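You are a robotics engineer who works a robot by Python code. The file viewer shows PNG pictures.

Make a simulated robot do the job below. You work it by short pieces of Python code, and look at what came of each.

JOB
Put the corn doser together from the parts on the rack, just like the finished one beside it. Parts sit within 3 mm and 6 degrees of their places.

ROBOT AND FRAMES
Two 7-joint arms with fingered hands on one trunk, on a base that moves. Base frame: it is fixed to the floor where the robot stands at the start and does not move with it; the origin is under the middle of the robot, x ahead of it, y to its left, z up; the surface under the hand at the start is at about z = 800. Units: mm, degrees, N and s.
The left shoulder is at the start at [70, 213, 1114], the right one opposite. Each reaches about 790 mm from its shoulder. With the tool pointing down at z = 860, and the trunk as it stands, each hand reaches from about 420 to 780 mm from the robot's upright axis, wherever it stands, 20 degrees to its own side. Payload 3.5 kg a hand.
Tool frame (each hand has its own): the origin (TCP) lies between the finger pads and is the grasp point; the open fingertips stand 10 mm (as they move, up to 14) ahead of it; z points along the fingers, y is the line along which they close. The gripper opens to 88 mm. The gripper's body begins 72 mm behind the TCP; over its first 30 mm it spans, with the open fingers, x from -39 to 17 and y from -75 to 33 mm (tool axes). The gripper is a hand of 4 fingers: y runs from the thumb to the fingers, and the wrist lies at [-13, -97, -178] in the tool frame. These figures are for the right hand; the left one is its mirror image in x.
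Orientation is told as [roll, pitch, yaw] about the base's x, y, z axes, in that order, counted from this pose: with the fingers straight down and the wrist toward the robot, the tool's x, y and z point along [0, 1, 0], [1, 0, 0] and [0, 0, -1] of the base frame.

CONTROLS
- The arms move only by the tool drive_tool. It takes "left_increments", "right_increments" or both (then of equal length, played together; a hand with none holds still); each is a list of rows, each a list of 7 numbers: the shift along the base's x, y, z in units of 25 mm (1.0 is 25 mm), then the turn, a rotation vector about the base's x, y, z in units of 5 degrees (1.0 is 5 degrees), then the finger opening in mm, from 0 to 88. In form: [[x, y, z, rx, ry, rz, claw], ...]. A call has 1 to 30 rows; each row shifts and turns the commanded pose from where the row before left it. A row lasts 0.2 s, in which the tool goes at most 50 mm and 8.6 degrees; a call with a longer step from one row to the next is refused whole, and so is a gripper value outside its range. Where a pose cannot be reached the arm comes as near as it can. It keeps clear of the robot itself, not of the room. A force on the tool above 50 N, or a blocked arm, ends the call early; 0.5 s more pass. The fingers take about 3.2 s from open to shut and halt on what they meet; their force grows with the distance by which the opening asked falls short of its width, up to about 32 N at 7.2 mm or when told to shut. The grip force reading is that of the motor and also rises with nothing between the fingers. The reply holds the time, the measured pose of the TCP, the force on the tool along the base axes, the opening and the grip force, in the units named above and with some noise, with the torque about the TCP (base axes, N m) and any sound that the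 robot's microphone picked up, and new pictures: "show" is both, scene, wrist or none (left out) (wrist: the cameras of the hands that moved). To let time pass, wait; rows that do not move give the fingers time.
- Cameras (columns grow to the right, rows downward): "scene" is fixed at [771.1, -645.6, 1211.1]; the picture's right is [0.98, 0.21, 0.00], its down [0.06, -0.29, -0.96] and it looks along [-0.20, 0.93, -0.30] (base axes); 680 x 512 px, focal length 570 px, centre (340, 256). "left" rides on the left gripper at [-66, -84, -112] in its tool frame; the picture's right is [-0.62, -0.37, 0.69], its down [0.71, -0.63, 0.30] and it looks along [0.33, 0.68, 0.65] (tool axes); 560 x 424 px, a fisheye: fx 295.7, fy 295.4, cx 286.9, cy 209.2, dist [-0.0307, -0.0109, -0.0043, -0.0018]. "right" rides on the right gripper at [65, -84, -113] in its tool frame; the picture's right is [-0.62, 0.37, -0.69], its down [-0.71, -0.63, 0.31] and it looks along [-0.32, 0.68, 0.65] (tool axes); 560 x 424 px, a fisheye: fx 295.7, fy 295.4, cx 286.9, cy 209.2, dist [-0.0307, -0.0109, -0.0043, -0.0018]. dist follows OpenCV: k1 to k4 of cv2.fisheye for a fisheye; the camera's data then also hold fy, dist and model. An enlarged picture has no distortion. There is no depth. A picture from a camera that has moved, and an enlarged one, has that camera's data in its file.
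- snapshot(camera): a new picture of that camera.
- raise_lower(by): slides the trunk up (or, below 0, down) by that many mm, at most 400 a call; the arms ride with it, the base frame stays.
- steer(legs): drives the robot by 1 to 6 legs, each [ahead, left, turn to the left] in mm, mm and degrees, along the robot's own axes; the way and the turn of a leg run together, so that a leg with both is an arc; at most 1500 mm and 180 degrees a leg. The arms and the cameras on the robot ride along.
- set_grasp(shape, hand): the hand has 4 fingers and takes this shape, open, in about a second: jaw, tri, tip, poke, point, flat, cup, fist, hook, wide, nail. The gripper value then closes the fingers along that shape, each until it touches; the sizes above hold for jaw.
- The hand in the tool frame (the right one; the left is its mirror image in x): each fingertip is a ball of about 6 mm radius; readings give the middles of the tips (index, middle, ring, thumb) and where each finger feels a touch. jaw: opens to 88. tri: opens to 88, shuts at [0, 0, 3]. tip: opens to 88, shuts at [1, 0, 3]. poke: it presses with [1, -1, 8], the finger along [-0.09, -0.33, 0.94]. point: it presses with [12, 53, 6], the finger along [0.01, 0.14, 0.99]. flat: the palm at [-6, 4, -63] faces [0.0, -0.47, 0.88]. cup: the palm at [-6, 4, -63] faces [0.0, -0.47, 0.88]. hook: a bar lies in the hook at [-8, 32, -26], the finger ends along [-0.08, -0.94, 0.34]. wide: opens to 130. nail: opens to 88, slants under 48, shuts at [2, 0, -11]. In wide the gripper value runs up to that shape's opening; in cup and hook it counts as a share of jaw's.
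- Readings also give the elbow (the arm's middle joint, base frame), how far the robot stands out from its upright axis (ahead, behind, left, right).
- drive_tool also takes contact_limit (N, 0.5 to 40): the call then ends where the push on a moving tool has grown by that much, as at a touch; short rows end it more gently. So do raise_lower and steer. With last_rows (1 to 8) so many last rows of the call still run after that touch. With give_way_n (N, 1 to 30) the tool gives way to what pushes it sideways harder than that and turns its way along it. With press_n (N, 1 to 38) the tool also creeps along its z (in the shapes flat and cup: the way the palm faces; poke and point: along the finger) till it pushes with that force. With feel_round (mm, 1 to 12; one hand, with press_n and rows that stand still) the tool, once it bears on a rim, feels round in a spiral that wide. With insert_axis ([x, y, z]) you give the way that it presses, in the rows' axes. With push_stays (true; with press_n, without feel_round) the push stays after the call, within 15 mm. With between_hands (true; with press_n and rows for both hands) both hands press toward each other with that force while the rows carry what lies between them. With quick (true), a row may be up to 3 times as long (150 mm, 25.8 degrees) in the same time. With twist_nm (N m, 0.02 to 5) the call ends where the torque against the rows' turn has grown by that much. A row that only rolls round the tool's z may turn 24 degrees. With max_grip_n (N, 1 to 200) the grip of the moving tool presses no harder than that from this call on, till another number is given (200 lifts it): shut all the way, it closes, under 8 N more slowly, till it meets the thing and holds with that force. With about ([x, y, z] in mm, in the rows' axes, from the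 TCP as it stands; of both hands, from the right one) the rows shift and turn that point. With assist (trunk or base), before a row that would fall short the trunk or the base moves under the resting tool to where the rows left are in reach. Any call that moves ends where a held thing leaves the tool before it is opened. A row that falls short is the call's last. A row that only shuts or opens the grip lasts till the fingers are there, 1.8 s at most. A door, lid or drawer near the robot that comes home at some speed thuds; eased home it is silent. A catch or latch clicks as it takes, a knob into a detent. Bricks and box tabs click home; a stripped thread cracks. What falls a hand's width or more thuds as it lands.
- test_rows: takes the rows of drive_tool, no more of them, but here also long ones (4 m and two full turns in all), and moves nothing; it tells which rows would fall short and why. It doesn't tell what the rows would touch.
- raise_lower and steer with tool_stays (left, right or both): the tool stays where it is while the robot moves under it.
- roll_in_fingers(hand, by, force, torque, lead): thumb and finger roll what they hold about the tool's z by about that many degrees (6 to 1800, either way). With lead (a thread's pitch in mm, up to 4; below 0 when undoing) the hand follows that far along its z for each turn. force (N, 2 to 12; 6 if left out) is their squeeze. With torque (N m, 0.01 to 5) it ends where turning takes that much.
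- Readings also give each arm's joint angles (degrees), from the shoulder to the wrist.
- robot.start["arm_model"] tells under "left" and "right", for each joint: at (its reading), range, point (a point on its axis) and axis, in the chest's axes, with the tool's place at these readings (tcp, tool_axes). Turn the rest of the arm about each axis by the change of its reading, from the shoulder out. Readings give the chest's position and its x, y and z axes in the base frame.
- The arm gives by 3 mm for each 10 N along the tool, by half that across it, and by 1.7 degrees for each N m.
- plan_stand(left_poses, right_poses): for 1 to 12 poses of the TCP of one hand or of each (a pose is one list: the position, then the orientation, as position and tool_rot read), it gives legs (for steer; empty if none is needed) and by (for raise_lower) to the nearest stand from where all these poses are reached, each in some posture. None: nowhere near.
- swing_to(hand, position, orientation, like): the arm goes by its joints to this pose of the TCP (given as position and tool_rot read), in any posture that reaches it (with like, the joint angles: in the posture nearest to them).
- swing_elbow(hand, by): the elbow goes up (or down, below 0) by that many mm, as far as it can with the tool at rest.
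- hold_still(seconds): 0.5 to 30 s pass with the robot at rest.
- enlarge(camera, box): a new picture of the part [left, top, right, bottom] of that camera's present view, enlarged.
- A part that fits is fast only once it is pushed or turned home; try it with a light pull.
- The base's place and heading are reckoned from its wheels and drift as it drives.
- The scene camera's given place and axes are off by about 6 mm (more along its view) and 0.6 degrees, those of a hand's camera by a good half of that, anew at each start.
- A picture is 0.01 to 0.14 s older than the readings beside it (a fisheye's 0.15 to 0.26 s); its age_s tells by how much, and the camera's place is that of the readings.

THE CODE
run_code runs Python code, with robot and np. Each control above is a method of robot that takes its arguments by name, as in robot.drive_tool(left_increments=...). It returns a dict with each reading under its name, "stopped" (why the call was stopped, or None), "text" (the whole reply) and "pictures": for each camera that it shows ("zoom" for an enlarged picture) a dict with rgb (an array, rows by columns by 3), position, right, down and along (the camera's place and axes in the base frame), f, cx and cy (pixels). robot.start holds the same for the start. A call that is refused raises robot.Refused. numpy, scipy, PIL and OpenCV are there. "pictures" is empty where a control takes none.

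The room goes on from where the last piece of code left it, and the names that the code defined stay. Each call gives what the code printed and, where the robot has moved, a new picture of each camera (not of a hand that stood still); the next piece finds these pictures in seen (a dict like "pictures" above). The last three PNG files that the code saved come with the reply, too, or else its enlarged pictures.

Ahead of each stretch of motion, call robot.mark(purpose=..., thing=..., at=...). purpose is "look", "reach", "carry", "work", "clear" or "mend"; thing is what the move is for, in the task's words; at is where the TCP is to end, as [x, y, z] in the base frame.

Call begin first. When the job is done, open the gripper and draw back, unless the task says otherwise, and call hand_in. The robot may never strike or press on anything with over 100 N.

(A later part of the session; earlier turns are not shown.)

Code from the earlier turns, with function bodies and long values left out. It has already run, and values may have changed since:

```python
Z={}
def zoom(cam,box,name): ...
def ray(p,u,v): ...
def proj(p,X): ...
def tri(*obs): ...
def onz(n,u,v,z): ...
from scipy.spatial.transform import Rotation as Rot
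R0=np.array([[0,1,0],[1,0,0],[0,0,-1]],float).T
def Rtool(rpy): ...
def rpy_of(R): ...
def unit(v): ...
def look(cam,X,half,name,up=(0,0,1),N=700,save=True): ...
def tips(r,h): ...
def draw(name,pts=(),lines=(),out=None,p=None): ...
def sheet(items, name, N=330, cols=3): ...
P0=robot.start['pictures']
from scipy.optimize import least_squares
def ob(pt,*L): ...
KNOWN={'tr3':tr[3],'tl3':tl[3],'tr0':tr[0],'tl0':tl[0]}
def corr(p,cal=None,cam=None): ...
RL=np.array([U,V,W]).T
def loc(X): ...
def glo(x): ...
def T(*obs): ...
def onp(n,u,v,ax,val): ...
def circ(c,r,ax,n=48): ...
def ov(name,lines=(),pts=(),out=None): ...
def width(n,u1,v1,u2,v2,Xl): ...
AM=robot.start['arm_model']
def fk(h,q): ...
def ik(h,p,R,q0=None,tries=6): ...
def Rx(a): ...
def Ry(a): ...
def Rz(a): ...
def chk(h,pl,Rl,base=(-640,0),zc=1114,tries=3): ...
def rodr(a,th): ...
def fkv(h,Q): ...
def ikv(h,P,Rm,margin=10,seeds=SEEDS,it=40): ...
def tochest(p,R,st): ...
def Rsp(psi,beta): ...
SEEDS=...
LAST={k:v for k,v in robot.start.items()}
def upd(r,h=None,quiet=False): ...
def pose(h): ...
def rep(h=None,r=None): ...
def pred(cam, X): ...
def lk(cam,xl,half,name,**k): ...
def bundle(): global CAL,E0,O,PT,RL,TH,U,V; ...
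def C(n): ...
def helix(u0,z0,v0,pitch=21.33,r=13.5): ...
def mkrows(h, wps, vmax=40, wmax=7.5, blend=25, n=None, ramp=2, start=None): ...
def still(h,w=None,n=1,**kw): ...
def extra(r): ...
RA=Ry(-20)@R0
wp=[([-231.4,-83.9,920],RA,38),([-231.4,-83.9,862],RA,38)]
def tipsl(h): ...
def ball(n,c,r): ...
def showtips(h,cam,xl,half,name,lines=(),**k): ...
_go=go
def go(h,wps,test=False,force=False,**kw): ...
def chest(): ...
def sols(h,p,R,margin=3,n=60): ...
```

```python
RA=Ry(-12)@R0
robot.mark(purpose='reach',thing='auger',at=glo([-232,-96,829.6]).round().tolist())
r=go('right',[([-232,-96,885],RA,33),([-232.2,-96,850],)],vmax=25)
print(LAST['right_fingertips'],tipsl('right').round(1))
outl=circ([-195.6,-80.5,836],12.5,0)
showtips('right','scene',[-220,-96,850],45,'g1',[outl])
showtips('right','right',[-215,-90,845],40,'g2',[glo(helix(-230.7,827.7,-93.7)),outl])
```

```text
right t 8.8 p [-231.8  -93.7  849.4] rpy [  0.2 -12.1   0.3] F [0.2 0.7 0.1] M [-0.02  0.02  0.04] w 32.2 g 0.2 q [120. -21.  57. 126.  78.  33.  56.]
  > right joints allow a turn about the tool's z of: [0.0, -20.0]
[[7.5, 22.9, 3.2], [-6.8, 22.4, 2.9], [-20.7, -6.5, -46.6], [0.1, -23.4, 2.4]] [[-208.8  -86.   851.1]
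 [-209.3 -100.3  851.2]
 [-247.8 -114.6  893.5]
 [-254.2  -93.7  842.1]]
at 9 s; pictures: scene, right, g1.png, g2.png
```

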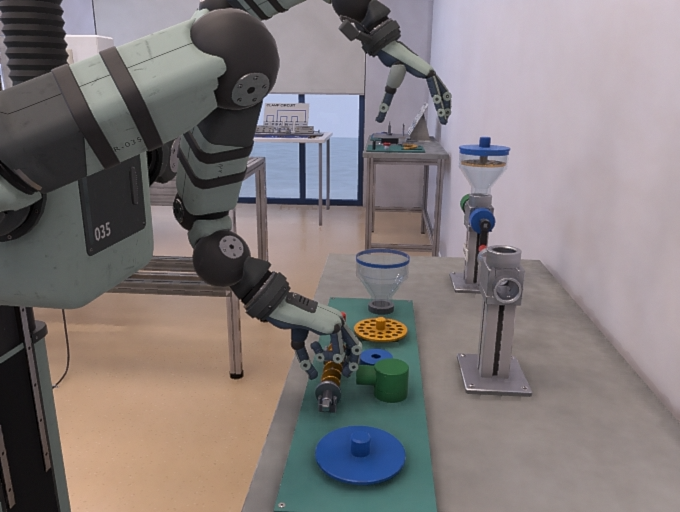

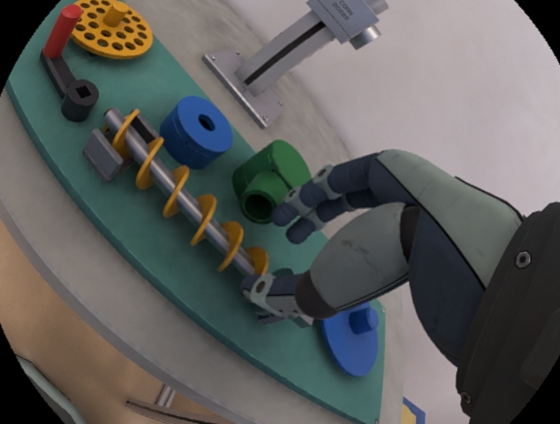

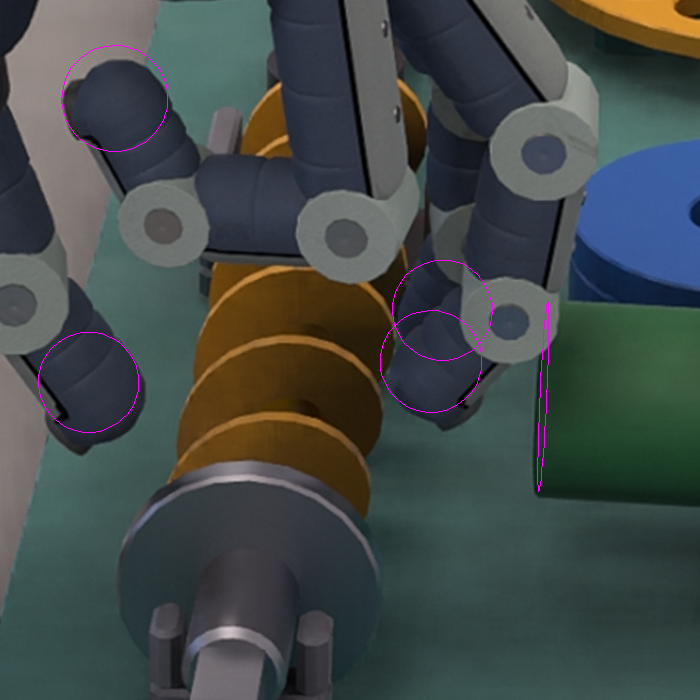

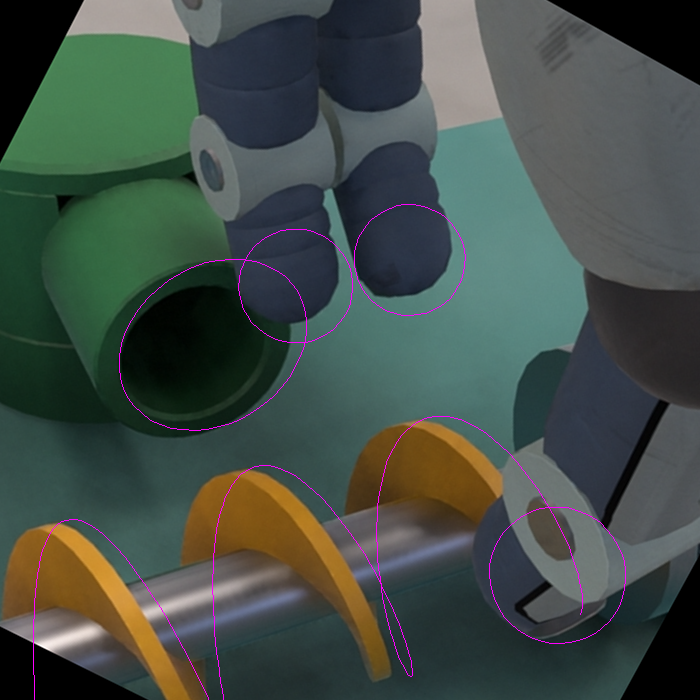

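```python
MOUNT={}
for h in ['left','right']:
    p=P0[h]; R=Rtool(robot.start[h+'_tool_rot'])
    MOUNT[h]=(R.T@(p['position']-robot.start[h+'_position']),R.T@np.array([p['right'],p['down'],p['along']]).T); print(MOUNT[h][0])
def now(h):
    s=robot.snapshot(camera=h); p=s['pictures'][h]
    R=np.array([p['right'],p['down'],p['along']]).T@MOUNT[h][1].T
    return loc(p['position']-R@MOUNT[h][0]),RL.T@R,s
for i in range(3):
    p,R,s=now('right'); print(p,rpy_of(R),s['text'],s['taken'])
print(pose('right')[0])
print(Z['g2']['position'],s['pictures']['right']['position'])
showtips('right','right',[-215,-90,845],40,'g2',[glo(helix(-230.7,827.7,-93.7)),outl])
sheet([('right',pred('right',PT[n]),16,'e2r'+n) for n in ['sA','sB','cap','hub']],'sh5',N=330,cols=2)
```

```text
[ -65.644  -84.583 -112.638]
[  64.555  -85.509 -112.464]
[-230.073  -92.71   850.325] [  0.107 -12.091   0.265] taken 
[-230.073  -92.71   850.325] [  0.107 -12.091   0.265] taken 
[-230.073  -92.71   850.325] [  0.107 -12.091   0.265] taken 
[-231.829  -93.687  849.4  ]
[514.   58.3 942.5] [514.   58.3 942.5]
at 9 s; pictures: g2.png, sh5.png
```

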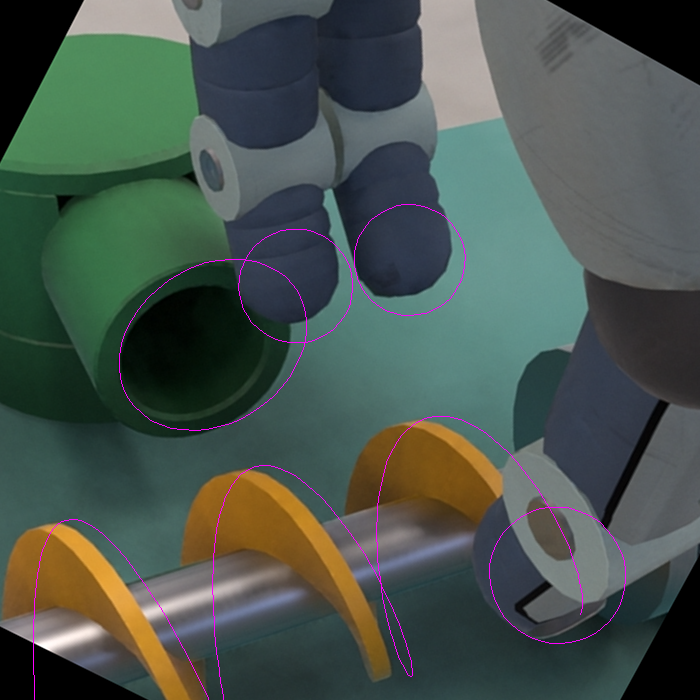

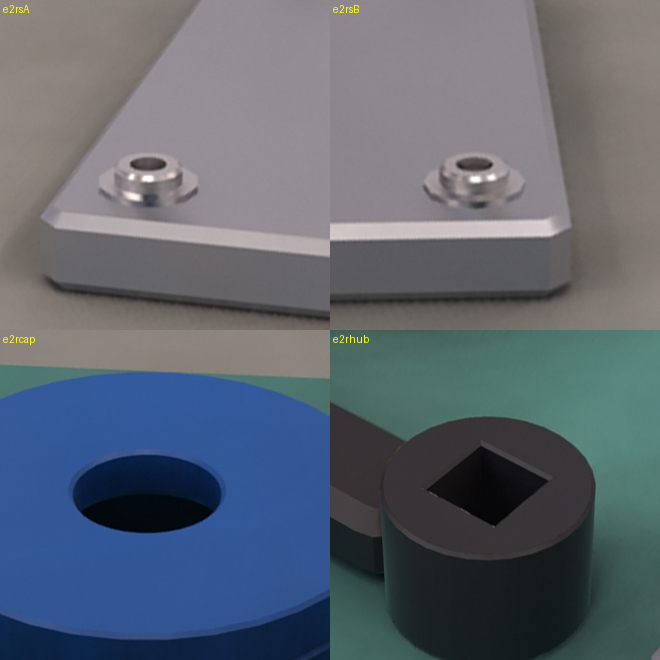

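```python
r=upd(robot.hold_still(seconds=1.0),'right')
p,R,s=now('right'); print(p,rpy_of(R)); print(LAST['chest position'],LAST['right_fingertips'])
showtips('right','scene',[-220,-96,850],45,'g1',[outl])
showtips('right','right',[-215,-90,845],40,'g2',[glo(helix(-230.7,827.7,-93.7)),outl])
sheet([('right',pred('right',PT[n]),16,'e2r'+n) for n in ['sA','sB','cap','hub']],'sh5',N=330,cols=2)
```

```text
right t 9.8 p [-231.7  -94.   849.9] rpy [  0.3 -12.1   0.3] F [-0.3 -0.1  0.3] M [-0.01 -0.04  0.01] w 32.3 g 0.0 q [120. -21.  57. 126.  78.  33.  56.]
[-229.745  -94.413  849.715] [  0.152 -11.95    0.112]
[239.1, -38.6, 1112.8] [[7.5, 22.9, 3.2], [-6.8, 22.4, 2.9], [-20.7, -6.5, -46.6], [0.1, -23.4, 2.4]]
at 10 s; pictures: scene, g1.png, g2.png, sh5.png
```

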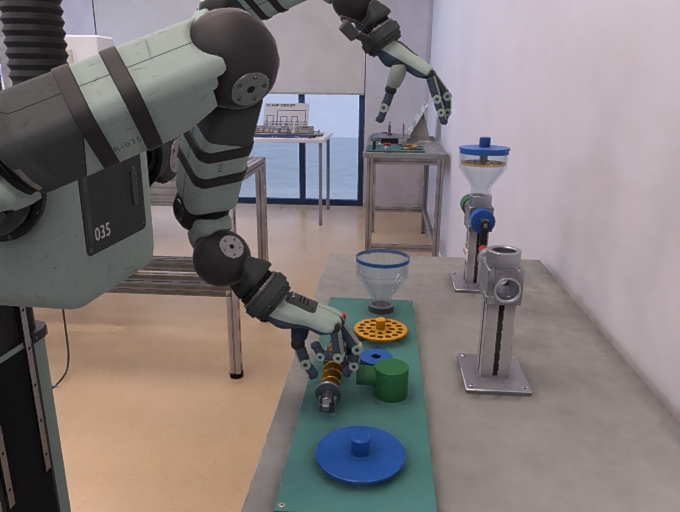

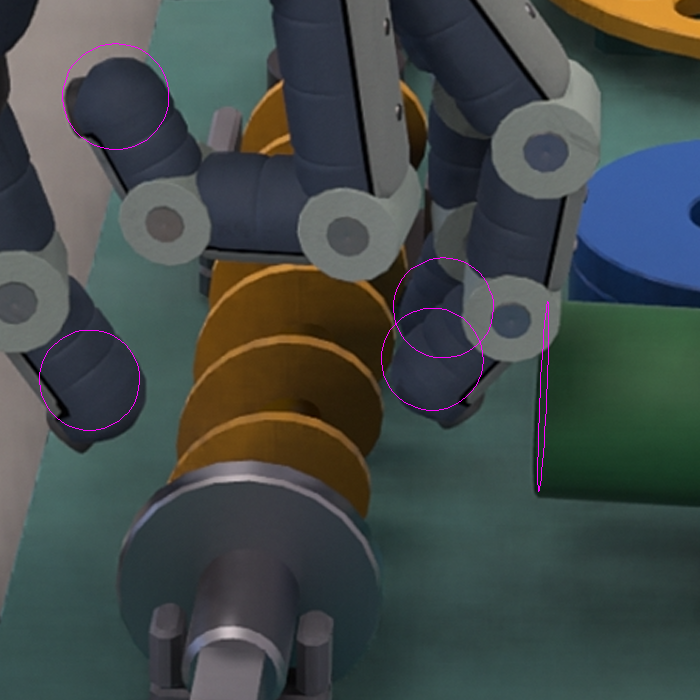

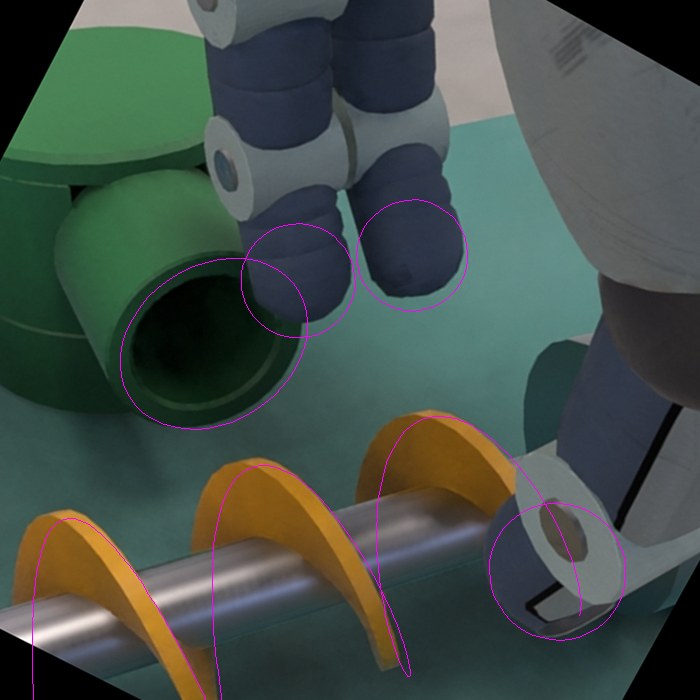

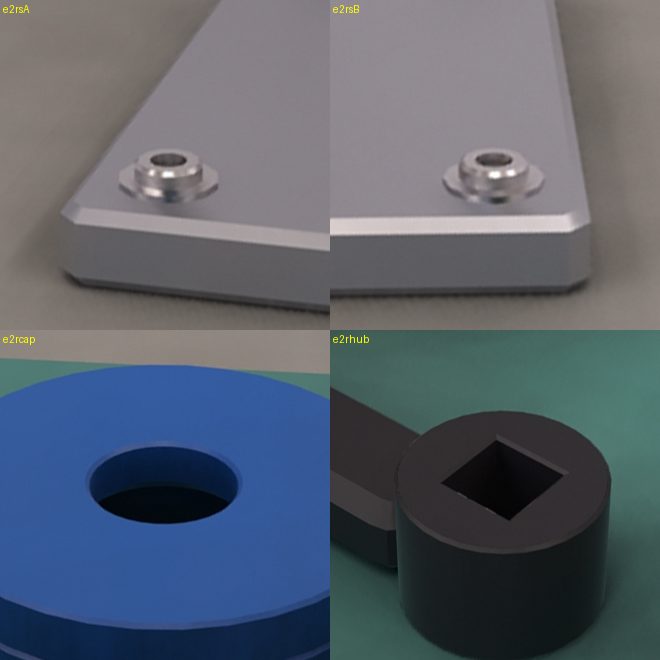

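```python
def retie(v,pos,rpy):
    if v.get('tied'): return v
    h=v['cam']; R=Rtool(rpy); Rn=R@MOUNT[h][1]; Ro=v.get('Rc')
    if Ro is None: Ro=np.array([v['right'],v['down'],v['along']]).T
    dR=Rn@np.linalg.inv(Ro)
    for k in ['right','down','along']: v[k]=dR@v[k]
    v['position']=np.array(pos)+R@MOUNT[h][0]; v['Rc']=Rn; v['tied']=True; v['tool']=(np.array(pos),R); return v
for n in Z:
    if n.startswith('e1r'): retie(Z[n],[805.0,-92.5,1221.8],[-0.1,0.1,3.5])
    if n.startswith('e1l'): retie(Z[n],[699.5,280.6,1157.2],[-0.1,0.1,3.4])
    if n.startswith('e2r') or n=='g2': retie(Z[n],LAST['right_position'],LAST['right_tool_rot'])
_look=look
def look(cam,X,half,name,**k):
    v=_look(cam,X,half,name,**k)
    if cam!='scene': retie(v,LAST[cam+'_position'],LAST[cam+'_tool_rot'])
    return v
for n,u,v in [('sA',168,159),('sB',494,159),('cap',163.5,483),('hub',504,478)]: ob(n,('e2r'+n,u,v))
t2=tips(LAST,'right'); KNOWN.update(e2t=t2[3],e2i=t2[0],e2m=t2[1])
ob('e2t',('g1',95,390),('g2',550,571)); ob('e2i',('g2',301,273)); ob('e2m',('g2',413,247))
bundle()
print('rear face',T(('h_s',307,576),('h_r',621,397)))
print('disc',T(('a_r',527,360),('a_l',455,241)))
print('spout outlet',T(('a_r',440,217),('a_l',297,235)))
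print(pose('right')[0])
ov('g2',lines=[glo(helix(-230.7,827.7,-93.7)),circ([-195.6,-80.5,836],12.5,0)]+[ball('g2',c,6) for c in tipsl('right')])
```

```text
cost 27.660959683987826 212 96 max 1.6902743364373054 E0 [-0.179 -0.659 -0.014]
scene [ 2.33  0.08 -6.56  0.18  0.79 -0.32] [1.12 0.67 0.85 0.04 0.08 0.07]
left [-2.68 -1.23 -2.05 -0.09  0.21 -0.23] [0.5  0.54 0.58 0.09 0.07 0.05]
right [-0.86  4.07  1.5  -0.07 -0.22 -0.36] [0.37 0.4  0.55 0.08 0.06 0.04]
TH 7.212055099366717 O [845.314 130.159   0.   ]
cap [-170.9  -17.5  832.7] [0.5 0.4 0.5]
hub [-233.    43.2  824.2] [0.6 0.5 0.8]
lid [-184.6 -223.6  838.5] [0.5 0.4 0.5]
m1 [-258.4  263.9  810.6] [0.7 0.6 0.5]
m2 [-112.   263.9  810.6] [0.7 0.7 0.5]
m3 [-258.5 -303.8  810.6] [0.6 0.5 0.5]
m4 [-112.  -303.8  810.6] [0.7 0.5 0.5]
ms1 [ -5.8 355.  810.3] [0.8 0.8 0.4]
ms2 [ -5.8 447.3 810.3] [0.9 0.9 0.4]
red [-230.    91.3  851.6] [0.5 0.5 0.5]
sA [-36.   46.4 810.3] [0.5 0.5 0.4]
sB [-35.9 -46.  810.3] [0.5 0.4 0.4]
sC [ 36.3 -45.9 810.3] [0.5 0.5 0.4]
sD [ 36.5  46.1 810.3] [0.6 0.6 0.4]
sv [-165.3  105.3  838.6] [0.5 0.5 0.5]
top [  0.    0.  993.9] [0.5 0.4 0.5]
rear face (array([  0. , -44.4, 950.7]), [0.0, 0.0])
disc (array([-230.1, -118.8,  827.6]), [0.6, 0.6])
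spout outlet (array([-195.4,  -80.5,  836.1]), [0.3, 0.3])
[-231.862  -94.902  849.9  ]
at 10 s; pictures: g2_o.png
```

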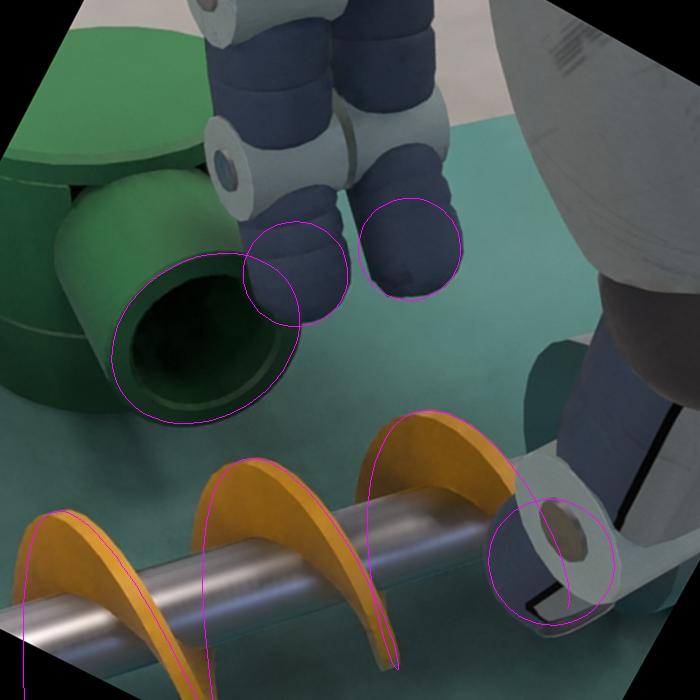

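```python
print('index DIP',onp('g2',228,170,1,-80.6),'middle DIP',onp('g1',511,320,1,-108.5))
r=go('right',[([-232.2,-98,843],RA),([-232.0,-98,830],)],vmax=5,ramp=0,blend=3,contact_limit=3)
print(LAST['right_fingertips'],tipsl('right').round(1))
if not r['stopped']:
    r=still('right',18,n=2,max_grip_n=8)
    print(r['text'])
showtips('right','scene',[-220,-96,840],45,'g1')
showtips('right','right',[-215,-90,835],40,'g2',[glo(helix(-230.7,827.7,-93.7)),circ([-195.6,-80.5,836],12.5,0)])
```

```text
index DIP [-206.3  -80.6  865.2] middle DIP [-198.7 -108.5  862.5]
right t 11.2 p [-231.6  -98.8  829.8] rpy [ -0.  -11.8  -0. ] F [0.2 0.1 0.5] M [-0.04 -0.01 -0.03] w 32.3 g 0.1 q [115. -21.  54. 124.  79.  35.  57.]
  > right joints allow a turn about the tool's z of: [0.0, -20.0]
[[7.5, 22.9, 3.2], [-6.8, 22.4, 2.9], [-20.7, -6.5, -46.6], [0.1, -23.4, 2.4]] [[-208.6  -91.3  831.4]
 [-209.1 -105.6  831.5]
 [-247.5 -119.5  874.1]
 [-254.1  -98.7  822.7]]
right t 12.5 p [-231.7  -98.5  830.1] rpy [ -0.  -11.8  -0. ] F [1.2 0.4 0.1] M [-0.02 -0.07 -0.01] w 20.3 g 3.9 q [115. -21.  54. 124.  79.  35.  57.]
  > left_mean force: [0.17, -0.31, 0.21]
  > right_mean force: [0.04, 0.2, -0.24]
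  > right_touch: [[4.3, 12.2, 3.4], -, -, -]
  > right joints allow a turn about the tool's z of: [0.0, -20.0]
clock: 12.5
left_position: [699.9, 280.7, 1157.0]
left_tool_rot: [-0.1, 0.1, 3.4]
left_wrist_force: [0.2, -0.5, 0.4]
left_mean force: [0.17, -0.31, 0.21]
left_moment: [0.01, 0.0, 0.02]
left_gripper_width: 87.4
left_grip_force: 0.0
left_shape: jaw
left_fingertips: [[-4.2, 48.5, 2.3], [9.6, 49.8, 2.4], [22.9, 49.9, 0.4], [-0.1, -50.2, 0.9]]
left_joint angles: [167.1, 44.1, 41.3, 102.5, 66.1, -23.0, -38.7]
left_elbow: [353.8, 373.4, 1329.3]
right_position: [627.8, 3.3, 830.1]
right_tool_rot: [0.0, -11.8, 7.2]
right_wrist_force: [1.1, 0.5, 0.1]
right_mean force: [0.04, 0.2, -0.24]
right_moment: [-0.01, -0.07, -0.01]
right_gripper_width: 20.3
right_grip_force: 3.9
right_shape: tri
right_fingertips: [[7.2, 15.3, 2.6], [-7.3, 14.2, 1.6], [-21.1, -6.4, -51.4], [0.6, -12.1, 1.9]]
right_touch: [[4.3, 12.2, 3.4], -, -, -]
right_joint angles: [115.1, -21.0, 54.5, 124.5, 79.4, 35.4, 56.6]
right_elbow: [560.0, -106.1, 1211.1]
right joints allow a turn about the tool's z of: [0.0, -20.0]
trunk travel left (down, up): [-677.0, 163.0]
robot x, y, heading: [234.3, -39.8, 3.6]
stands out: [546.0, 265.0, 485.0, 280.0]
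chest position: [239.2, -38.5, 1112.4]
chest axes: [[0.9981, 0.061, -0.0026], [-0.061, 0.9981, -0.0017], [0.0025, 0.0018, 1.0]]
at 13 s; pictures: scene, right, g1.png, g2.png
```

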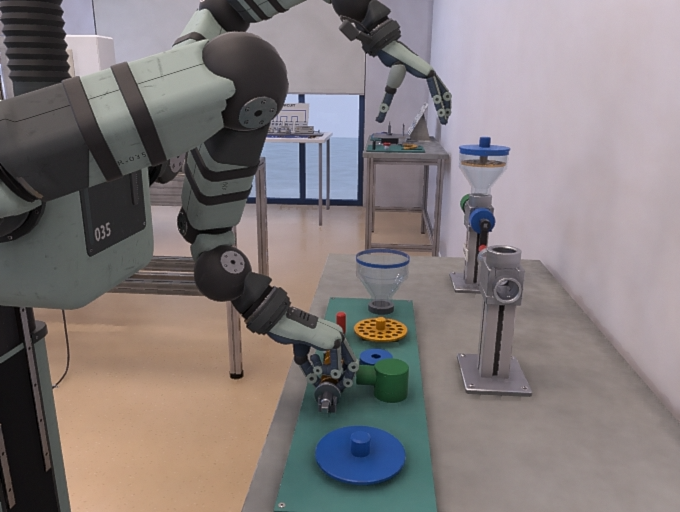

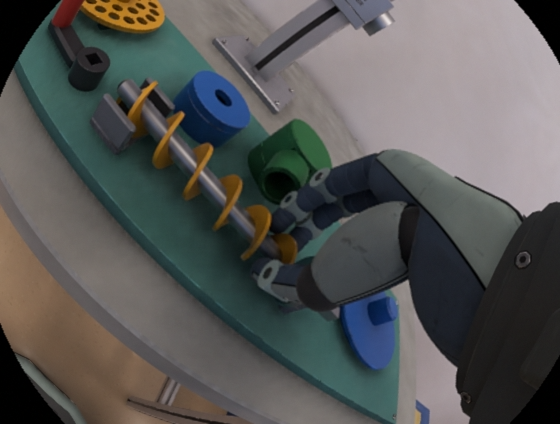

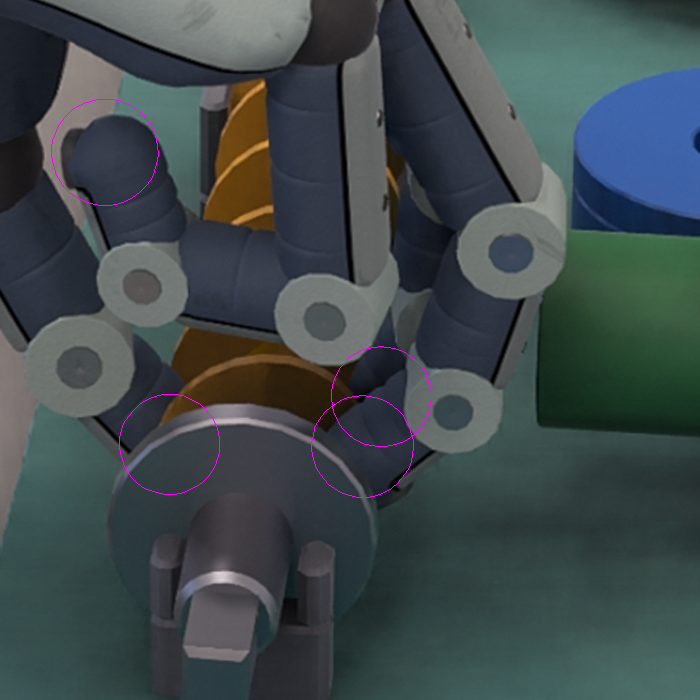

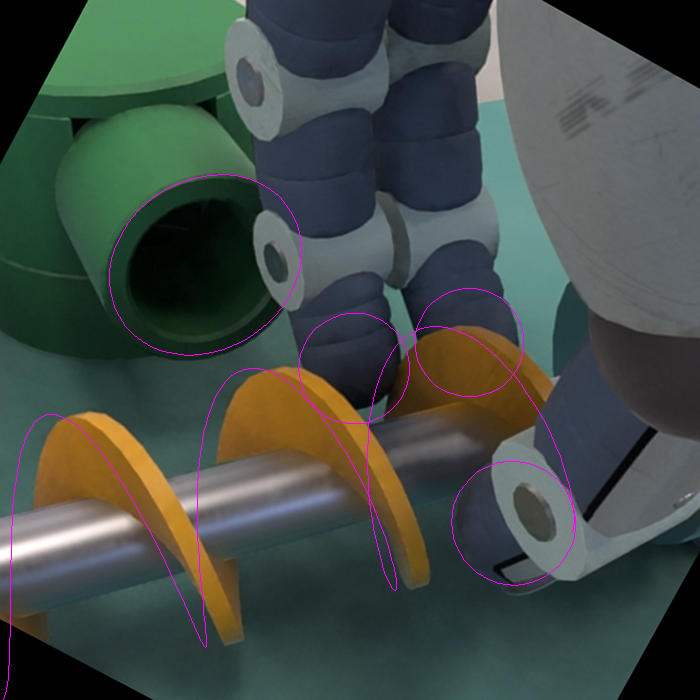

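```python
p,R=pose('right')
r=go('right',[(p+[0.3,0,-1.2],None,18)],ramp=0)
r=still('right',0,n=3,max_grip_n=20)
print(LAST['right_fingertips'])
showtips('right','scene',[-228,-120,832],35,'g1')
showtips('right','right',[-225,-60,830],75,'g2',[glo(helix(-230.7,827.7,-97.5))])
```

```text
right t 13.2 p [-231.5  -98.8  829.5] rpy [ -0.  -11.8  -0. ] F [0.2 0.1 0. ] M [0.   0.02 0.02] w 18.1 g 3.0 q [115. -21.  54. 124.  79.  36.  56.]
  > right_touch: [[3.2, 12.2, 3.6], -, -, [0.2, -5.6, 2.6]]
  > right joints allow a turn about the tool's z of: [0.0, -20.0]
right t 14.3 p [-231.9  -98.6  829.4] rpy [  0.  -11.8   0.1] F [-0.6  0.1  0.6] M [-0.02  0.01  0.  ] w 10.9 g 15.8 q [115. -21.  54. 124.  79.  36.  56.]
  > left_mean force: [-0.13, -0.06, 0.33]
  > right_mean force: [-0.41, -0.12, -0.12]
  > right_touch: [[4.3, 8.0, 3.0], [-8.3, 5.6, 2.1], -, [-0.5, -3.7, 1.7]]
  > right joints allow a turn about the tool's z of: [0.0, -20.0]
[[7.0, 10.1, 3.2], [-7.6, 10.2, 3.4], [-20.7, -5.0, -54.4], [0.4, -8.4, 1.5]]
at 14 s; pictures: scene, right, g1.png, g2.png
```

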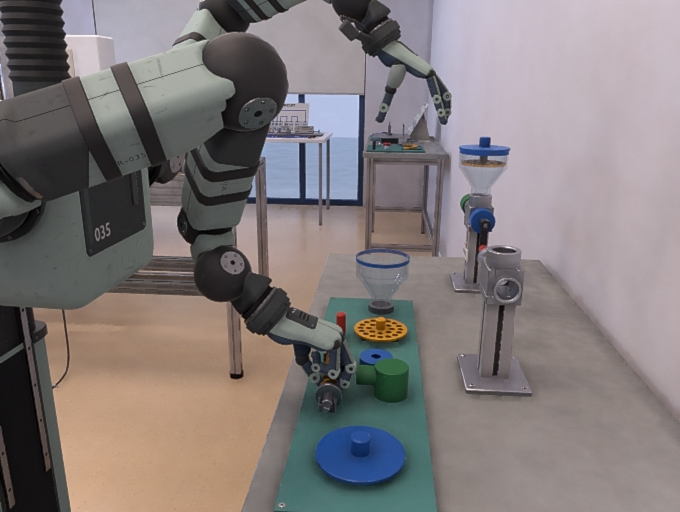

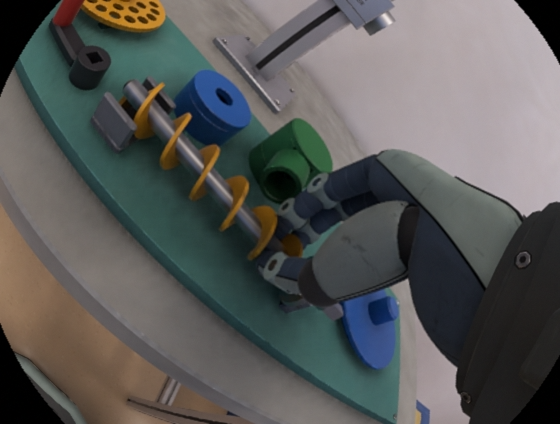

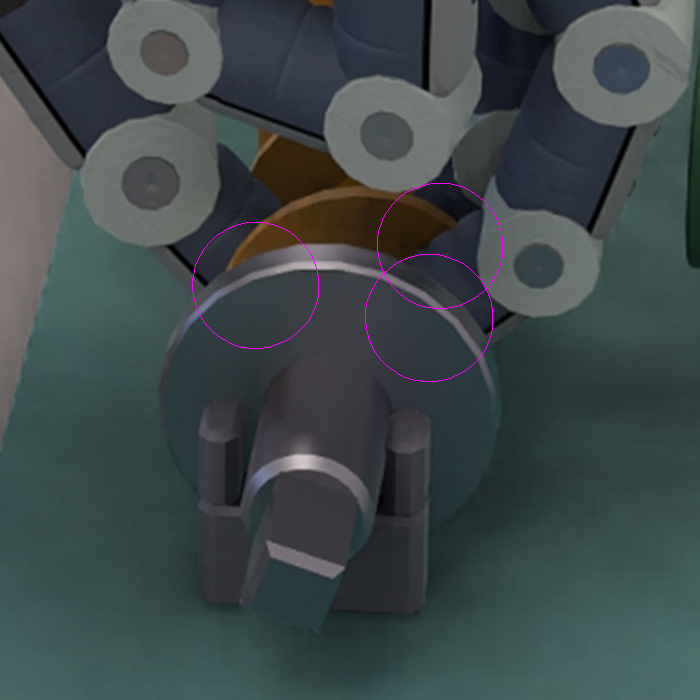

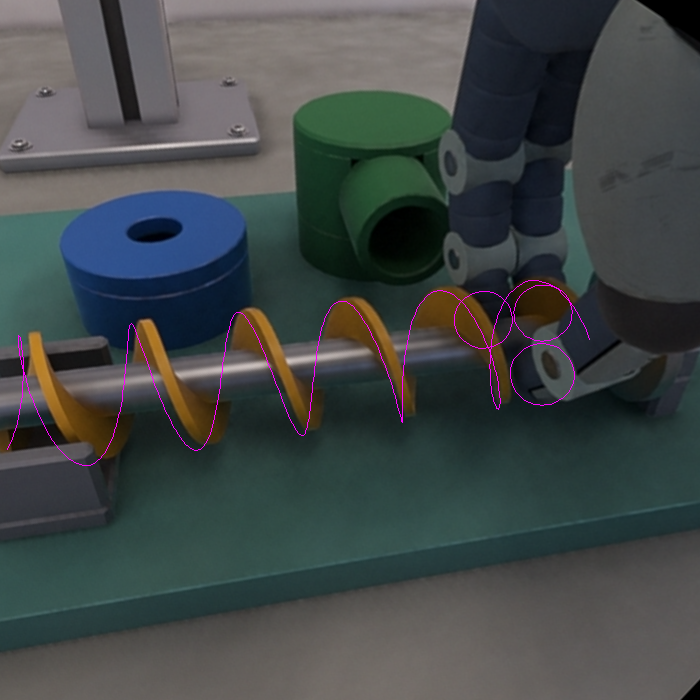

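```python
robot.mark(purpose='carry',thing='auger',at=glo([0,-64,952]).round().tolist())
p,R=pose('right')
r=go('right',[(p+[0,-1,30],),(p+[12,-10,70],)],vmax=14,blend=10,hold=2)
print(LAST['right_fingertips'])
p,R=pose('right')
showtips('right','scene',p+[0,-30,0],45,'g1')
showtips('right','right',p+[0,55,0],75,'g2')
showtips('right','left',p+[0,30,0],100,'g3')
```

```text
right t 16.5 p [-219.6 -109.8  899. ] rpy [ -0.  -11.8  -0. ] F [-0.3  0.   0.5] M [-0.02  0.01  0.01] w 8.2 g 14.1 q [131. -14.  59. 130.  70.  26.  49.]
  > left_mean force: [-0.28, -0.56, 0.21]
  > right_mean force: [0.13, 0.14, -0.38]
  > right_touch: [[6.8, 6.3, 3.6], [-6.9, 6.0, 2.0], -, [0.5, -4.0, 1.9]]
  > right joints allow a turn about the tool's z of: [0.0, -190.0]
[[7.0, 10.1, 3.2], [-6.9, 9.0, 3.4], [-20.7, -5.0, -54.4], [2.1, -8.5, 2.0]]
at 17 s; pictures: scene, right, g1.png, g2.png, g3.png
```

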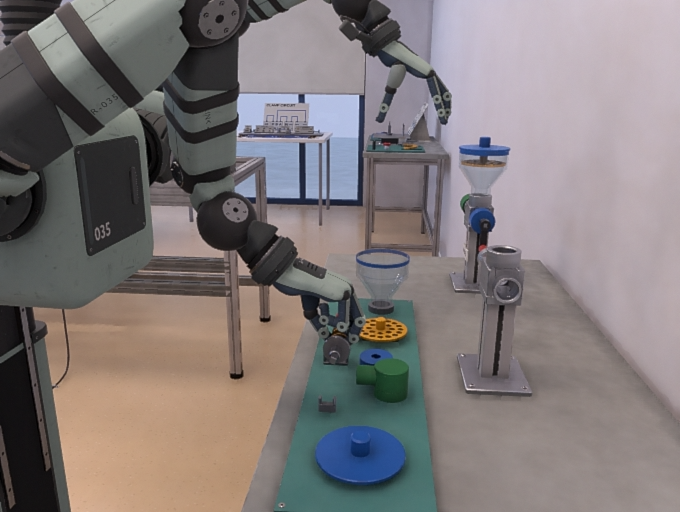

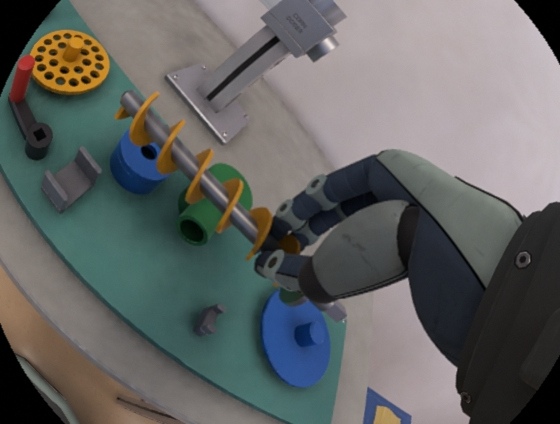

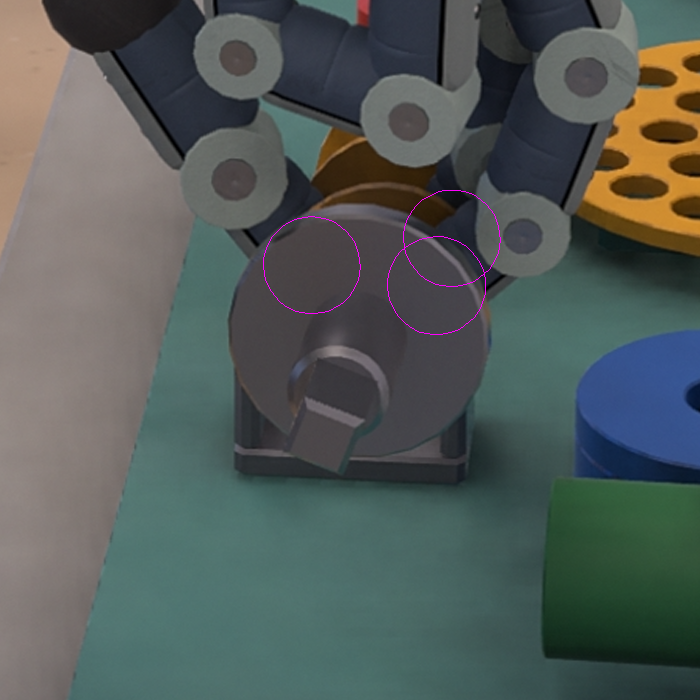

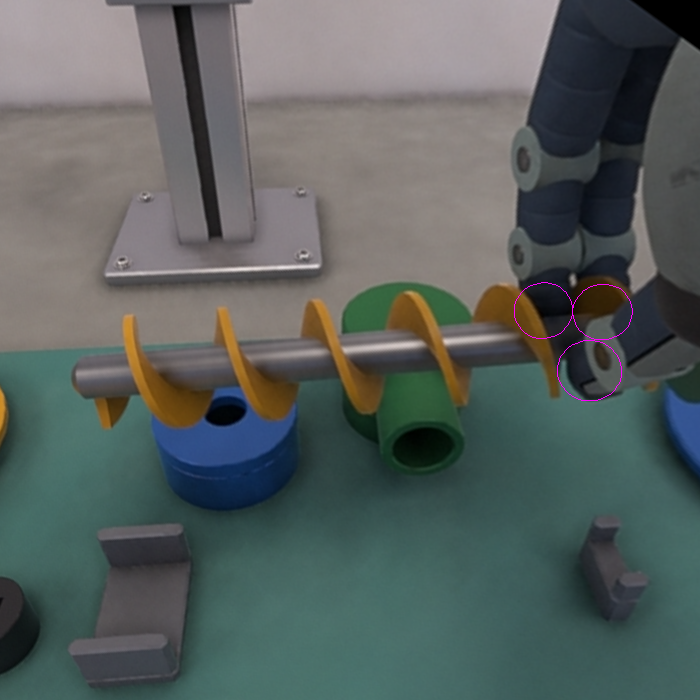

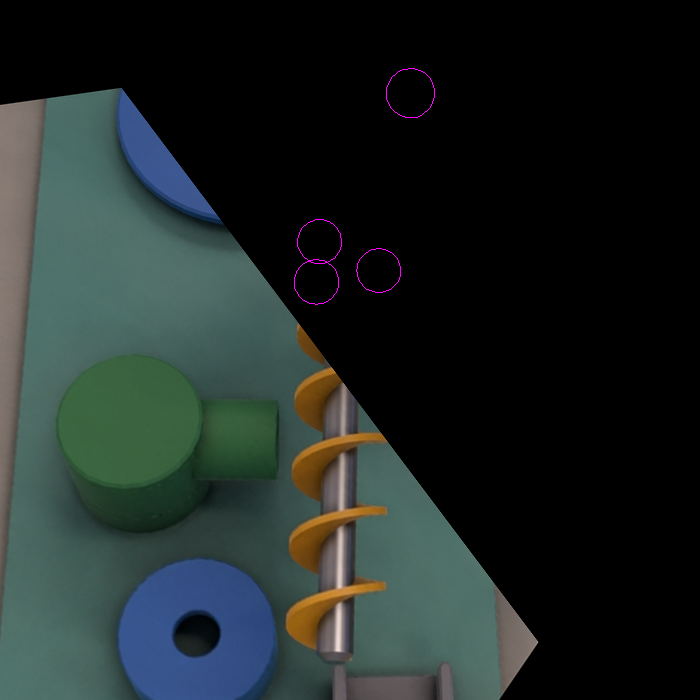

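```python
def rayl(n,u,v):
    o,d=ray(C(n),u,v); return loc(o),d@RL
def fitaxis(obs,c0):
    # obs: (view,u,v,s) s = distance from the square end; s None: anywhere on the axis
    def f(x):
        a=unit([x[3],1,x[4]]); r=[]
        for n,u,v,s in obs:
            o,d=rayl(n,u,v)
            if s is None: r.append((x[:3]-o)@unit(np.cross(a,d)))
            else: r+=list(np.cross(x[:3]+s*a-o,d))
        return r
    s=least_squares(f,np.r_[c0,0,0]); a=unit([s.x[3],1,s.x[4]])
    print('end',s.x[:3].round(1),'dir',a,'tip',(s.x[:3]+175.5*a).round(1),'res',np.round(s.fun,1)); return s.x[:3],a
print(T(('g2',77,378),('g3',334,659)))
e,a=fitaxis([('g2',77,378,175.5),('g3',334,659,175.5),('g1',324,439,0),('g1',359,337,34.2),('g2',480,342,None),('g3',340,480,None)],[-220,-170,900])
def align(a,b):
    c=np.cross(a,b); return Rot.from_rotvec(unit(c)*np.arctan2(np.linalg.norm(c),np.dot(a,b))).as_matrix()
p,R=pose('right'); e_t=R.T@(e-p); a_t=R.T@a; print(e_t,a_t)
RI=Ry(-23)@align(a,[0,1,0])@R; print(rpy_of(RI))
def aug(vtip,du=0,dz=0): return np.array([du,vtip-175.5,950.6+dz])-RI@e_t
print(aug(-54))
wp=[((p+aug(-54))/2+[0,-25,25],),(aug(-56),RI)]
go('right',[(aug(-56),RI),(aug(50),)],test=True)
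```

```text
(array([-212.1,    5.9,  886.9]), [0.3, 0.3])
end [-220.3 -168.9  901.3] dir [ 0.045  0.996 -0.08 ] tip [-212.3    5.9  887.3] res [-0.2  0.1 -0.2  0.4 -0.   0.  -0.2  0.   0.1 -0.1  0.1  0.1  0.7 -0.3]
[-59.152  -0.159  -2.424] [0.996 0.028 0.087]
[  3.914 -34.854   1.938]
[  -2.796 -170.381  952.019]
11 every row is in reach
at 17 s; pictures: scene
```

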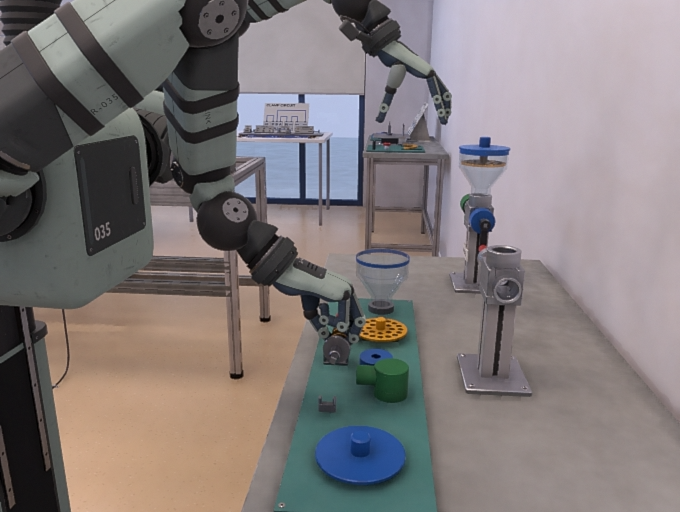

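```python
r=go('right',[(aug(-62,-75,-3),RI),(aug(-58),RI)],vmax=30,wmax=5,hold=3)
print(LAST['right_fingertips'])
p,R=pose('right')
def augl():
    p,R=pose('right'); e=p+R@e_t; a=R@a_t
    return [glo([e,e+175.5*a]),circ(e+34.2*a,16.5,a),circ([0,-44.4,950.6],14.5,1),circ([0,-44.4,950.6],17.5,1)]
showtips('right','scene',p+[0,0,5],50,'g1',augl())
showtips('right','right',p+[0,75,0],70,'g2',augl())
showtips('right','left',p+[0,60,0],110,'g3',augl())
```

```text
right t 19.4 p [  -2.4 -173.3  952.9] rpy [  3.9 -34.8   1.8] F [ 0.5 -1.1 -0.4] M [-0.02  0.   -0.02] w 7.9 g 13.6 q [127.   2.  32. 104.  25.  47.  -1.]
  > left_mean force: [0.02, 0.11, 0.09]
  > right_mean force: [0.36, -0.22, -0.83]
  > right_touch: [[6.3, 6.2, 2.9], [-5.7, 6.8, 2.2], -, [0.1, -4.0, 2.2]]
  > right joints allow a turn about the tool's z of: [100.0, -240.0]
[[7.0, 10.1, 3.2], [-6.9, 9.9, 2.8], [-20.7, -5.0, -54.4], [0.6, -6.9, 1.0]]
at 19 s; pictures: scene, right, g1.png, g2.png, g3.png
```

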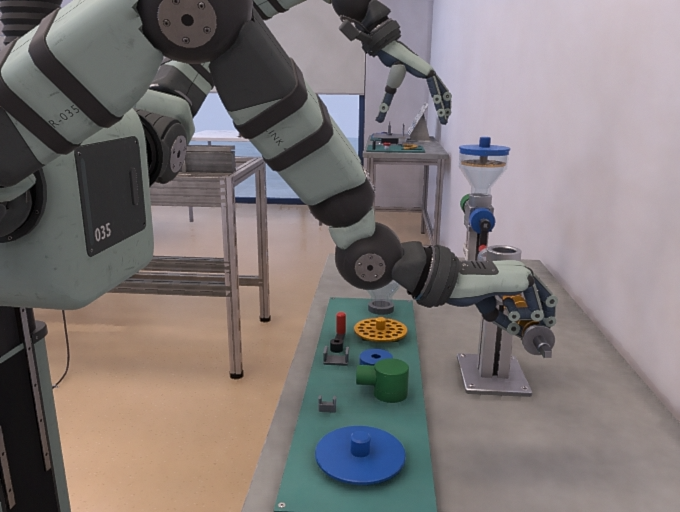

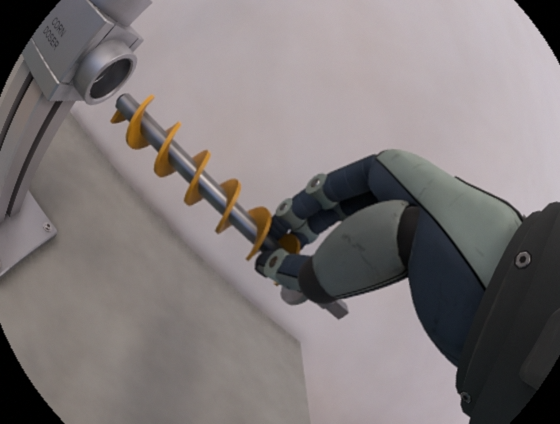

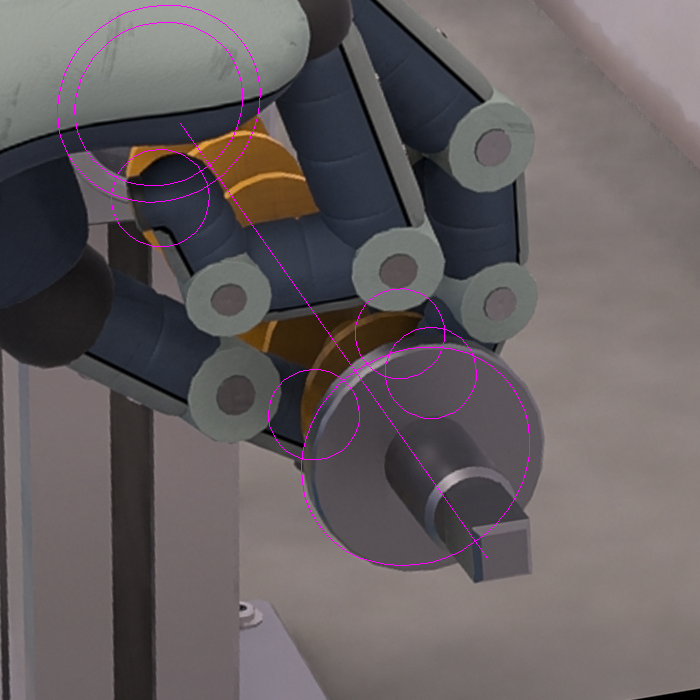

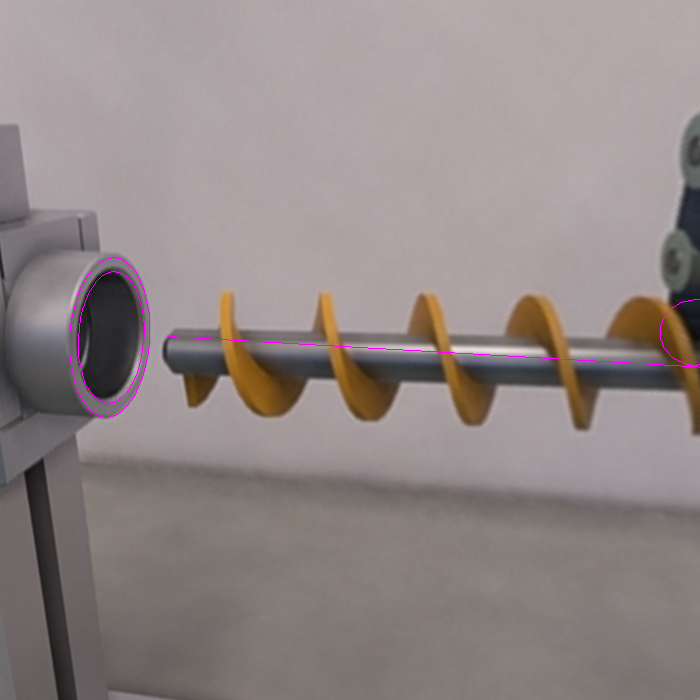

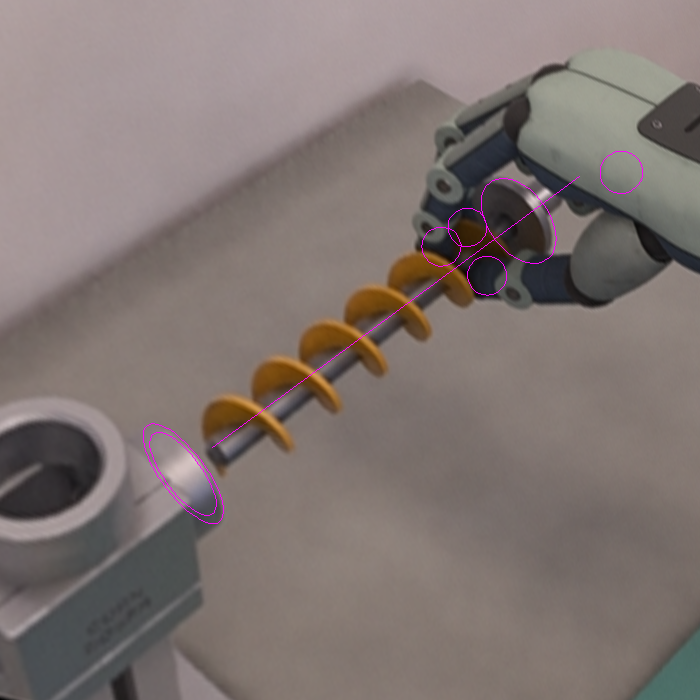

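```python
print(T(('g2',165,350),('g3',214,455)))
e,a=fitaxis([('g2',165,350,175.5),('g3',214,455,175.5),('g1',505,550,0),('g1',429,459,34.2),('g2',490,362,None),('g2',620,366,None),('g3',516,223,38)],[0,-230,950])
print([onp('g1',u,v,1,e[1]) for u,v in [(479,526),(528,518),(531,573),(482,581)]])
print('mouth',onp('g2',110,335,0,0),onp('g2',110,335,1,-44.4))
lk('left',[0,-50,950],30,'g4'); lk('right',[0,-55,950],28,'g5')
```

```text
(array([ -0.1, -56.4, 948.7]), [0.2, 0.2])
end [   1.7 -233.   952.6] dir [-0.012  1.    -0.023] tip [ -0.4 -57.6 948.6] res [ 0.4 -0.   1.   0.7 -0.5  0.7  0.1 -0.3 -0.6 -0.5 -0.1 -0.6 -0.2 -0.1 -1.2  0.7 -1.5]
[array([  -1.2, -233. ,  956.6]), array([   5.5, -233. ,  957. ]), array([   6.1, -233. ,  948.9]), array([  -0.7, -233. ,  948.6])]
mouth [  0.  -43.4 951.2] [ -1.7 -44.4 951.7]
at 19 s; pictures: g4.png, g5.png
```

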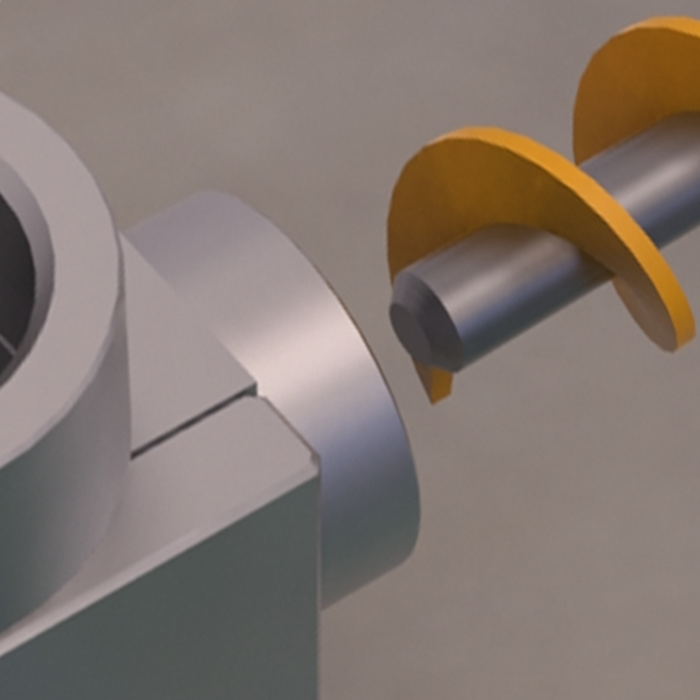

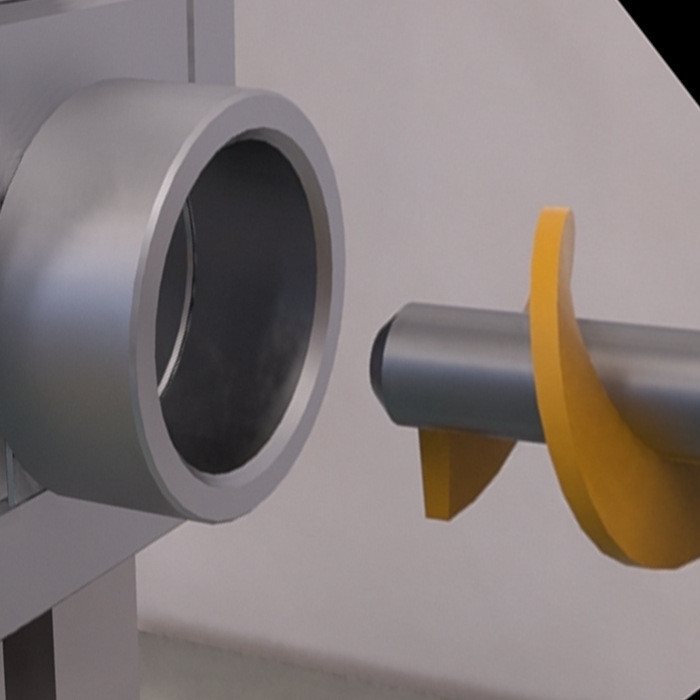

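```python
print(T(('g5',379,355),('g4',411,333)))
p,R=pose('right'); e_t=R.T@(e-p); a_t=R.T@a
RI=Ry(3)@align(a,[0,1,0])@R; print(rpy_of(RI),aug(-52,0,0.7),aug(51,0,0.4))
r=go('right',[(aug(-54,0,0.7),RI),(aug(-40,0,0.7),),(aug(51,0,0.4),)],vmax=5,wmax=1.5,blend=1,ramp=1,contact_limit=4)
print(LAST['right_fingertips'])
p,R=pose('right')
showtips('right','scene',p+[0,0,5],50,'g1',augl())
showtips('right','right',p+[0,45,0],70,'g2',augl())
showtips('right','left',p+[0,60,0],110,'g3',augl())
```

```text
(array([  0.3, -55.8, 948.5]), [0.2, 0.2])
[  5.521 -31.823   0.164] [  -3.3   -167.812  953.121] [ -3.3   -64.812 952.821]
right t 24.7 p [ -3.8 -66.  951.6] rpy [  5.5 -31.8   0.4] F [-0.5 -0.4 -0.5] M [ 0.01  0.03 -0.02] w 7.6 g 13.8 q [122. -11.  45.  90.  43.  38.  10.]
  > right_touch: [[7.3, 7.0, 4.0], [-5.4, 6.5, 2.4], -, [0.8, -3.7, 1.7]]
  > right joints allow a turn about the tool's z of: [40.0, -150.0]
[[7.0, 10.1, 3.2], [-6.8, 9.0, 2.9], [-20.7, -5.0, -54.4], [0.9, -8.6, 1.9]]
at 25 s; pictures: scene, right, g1.png, g2.png, g3.png
```

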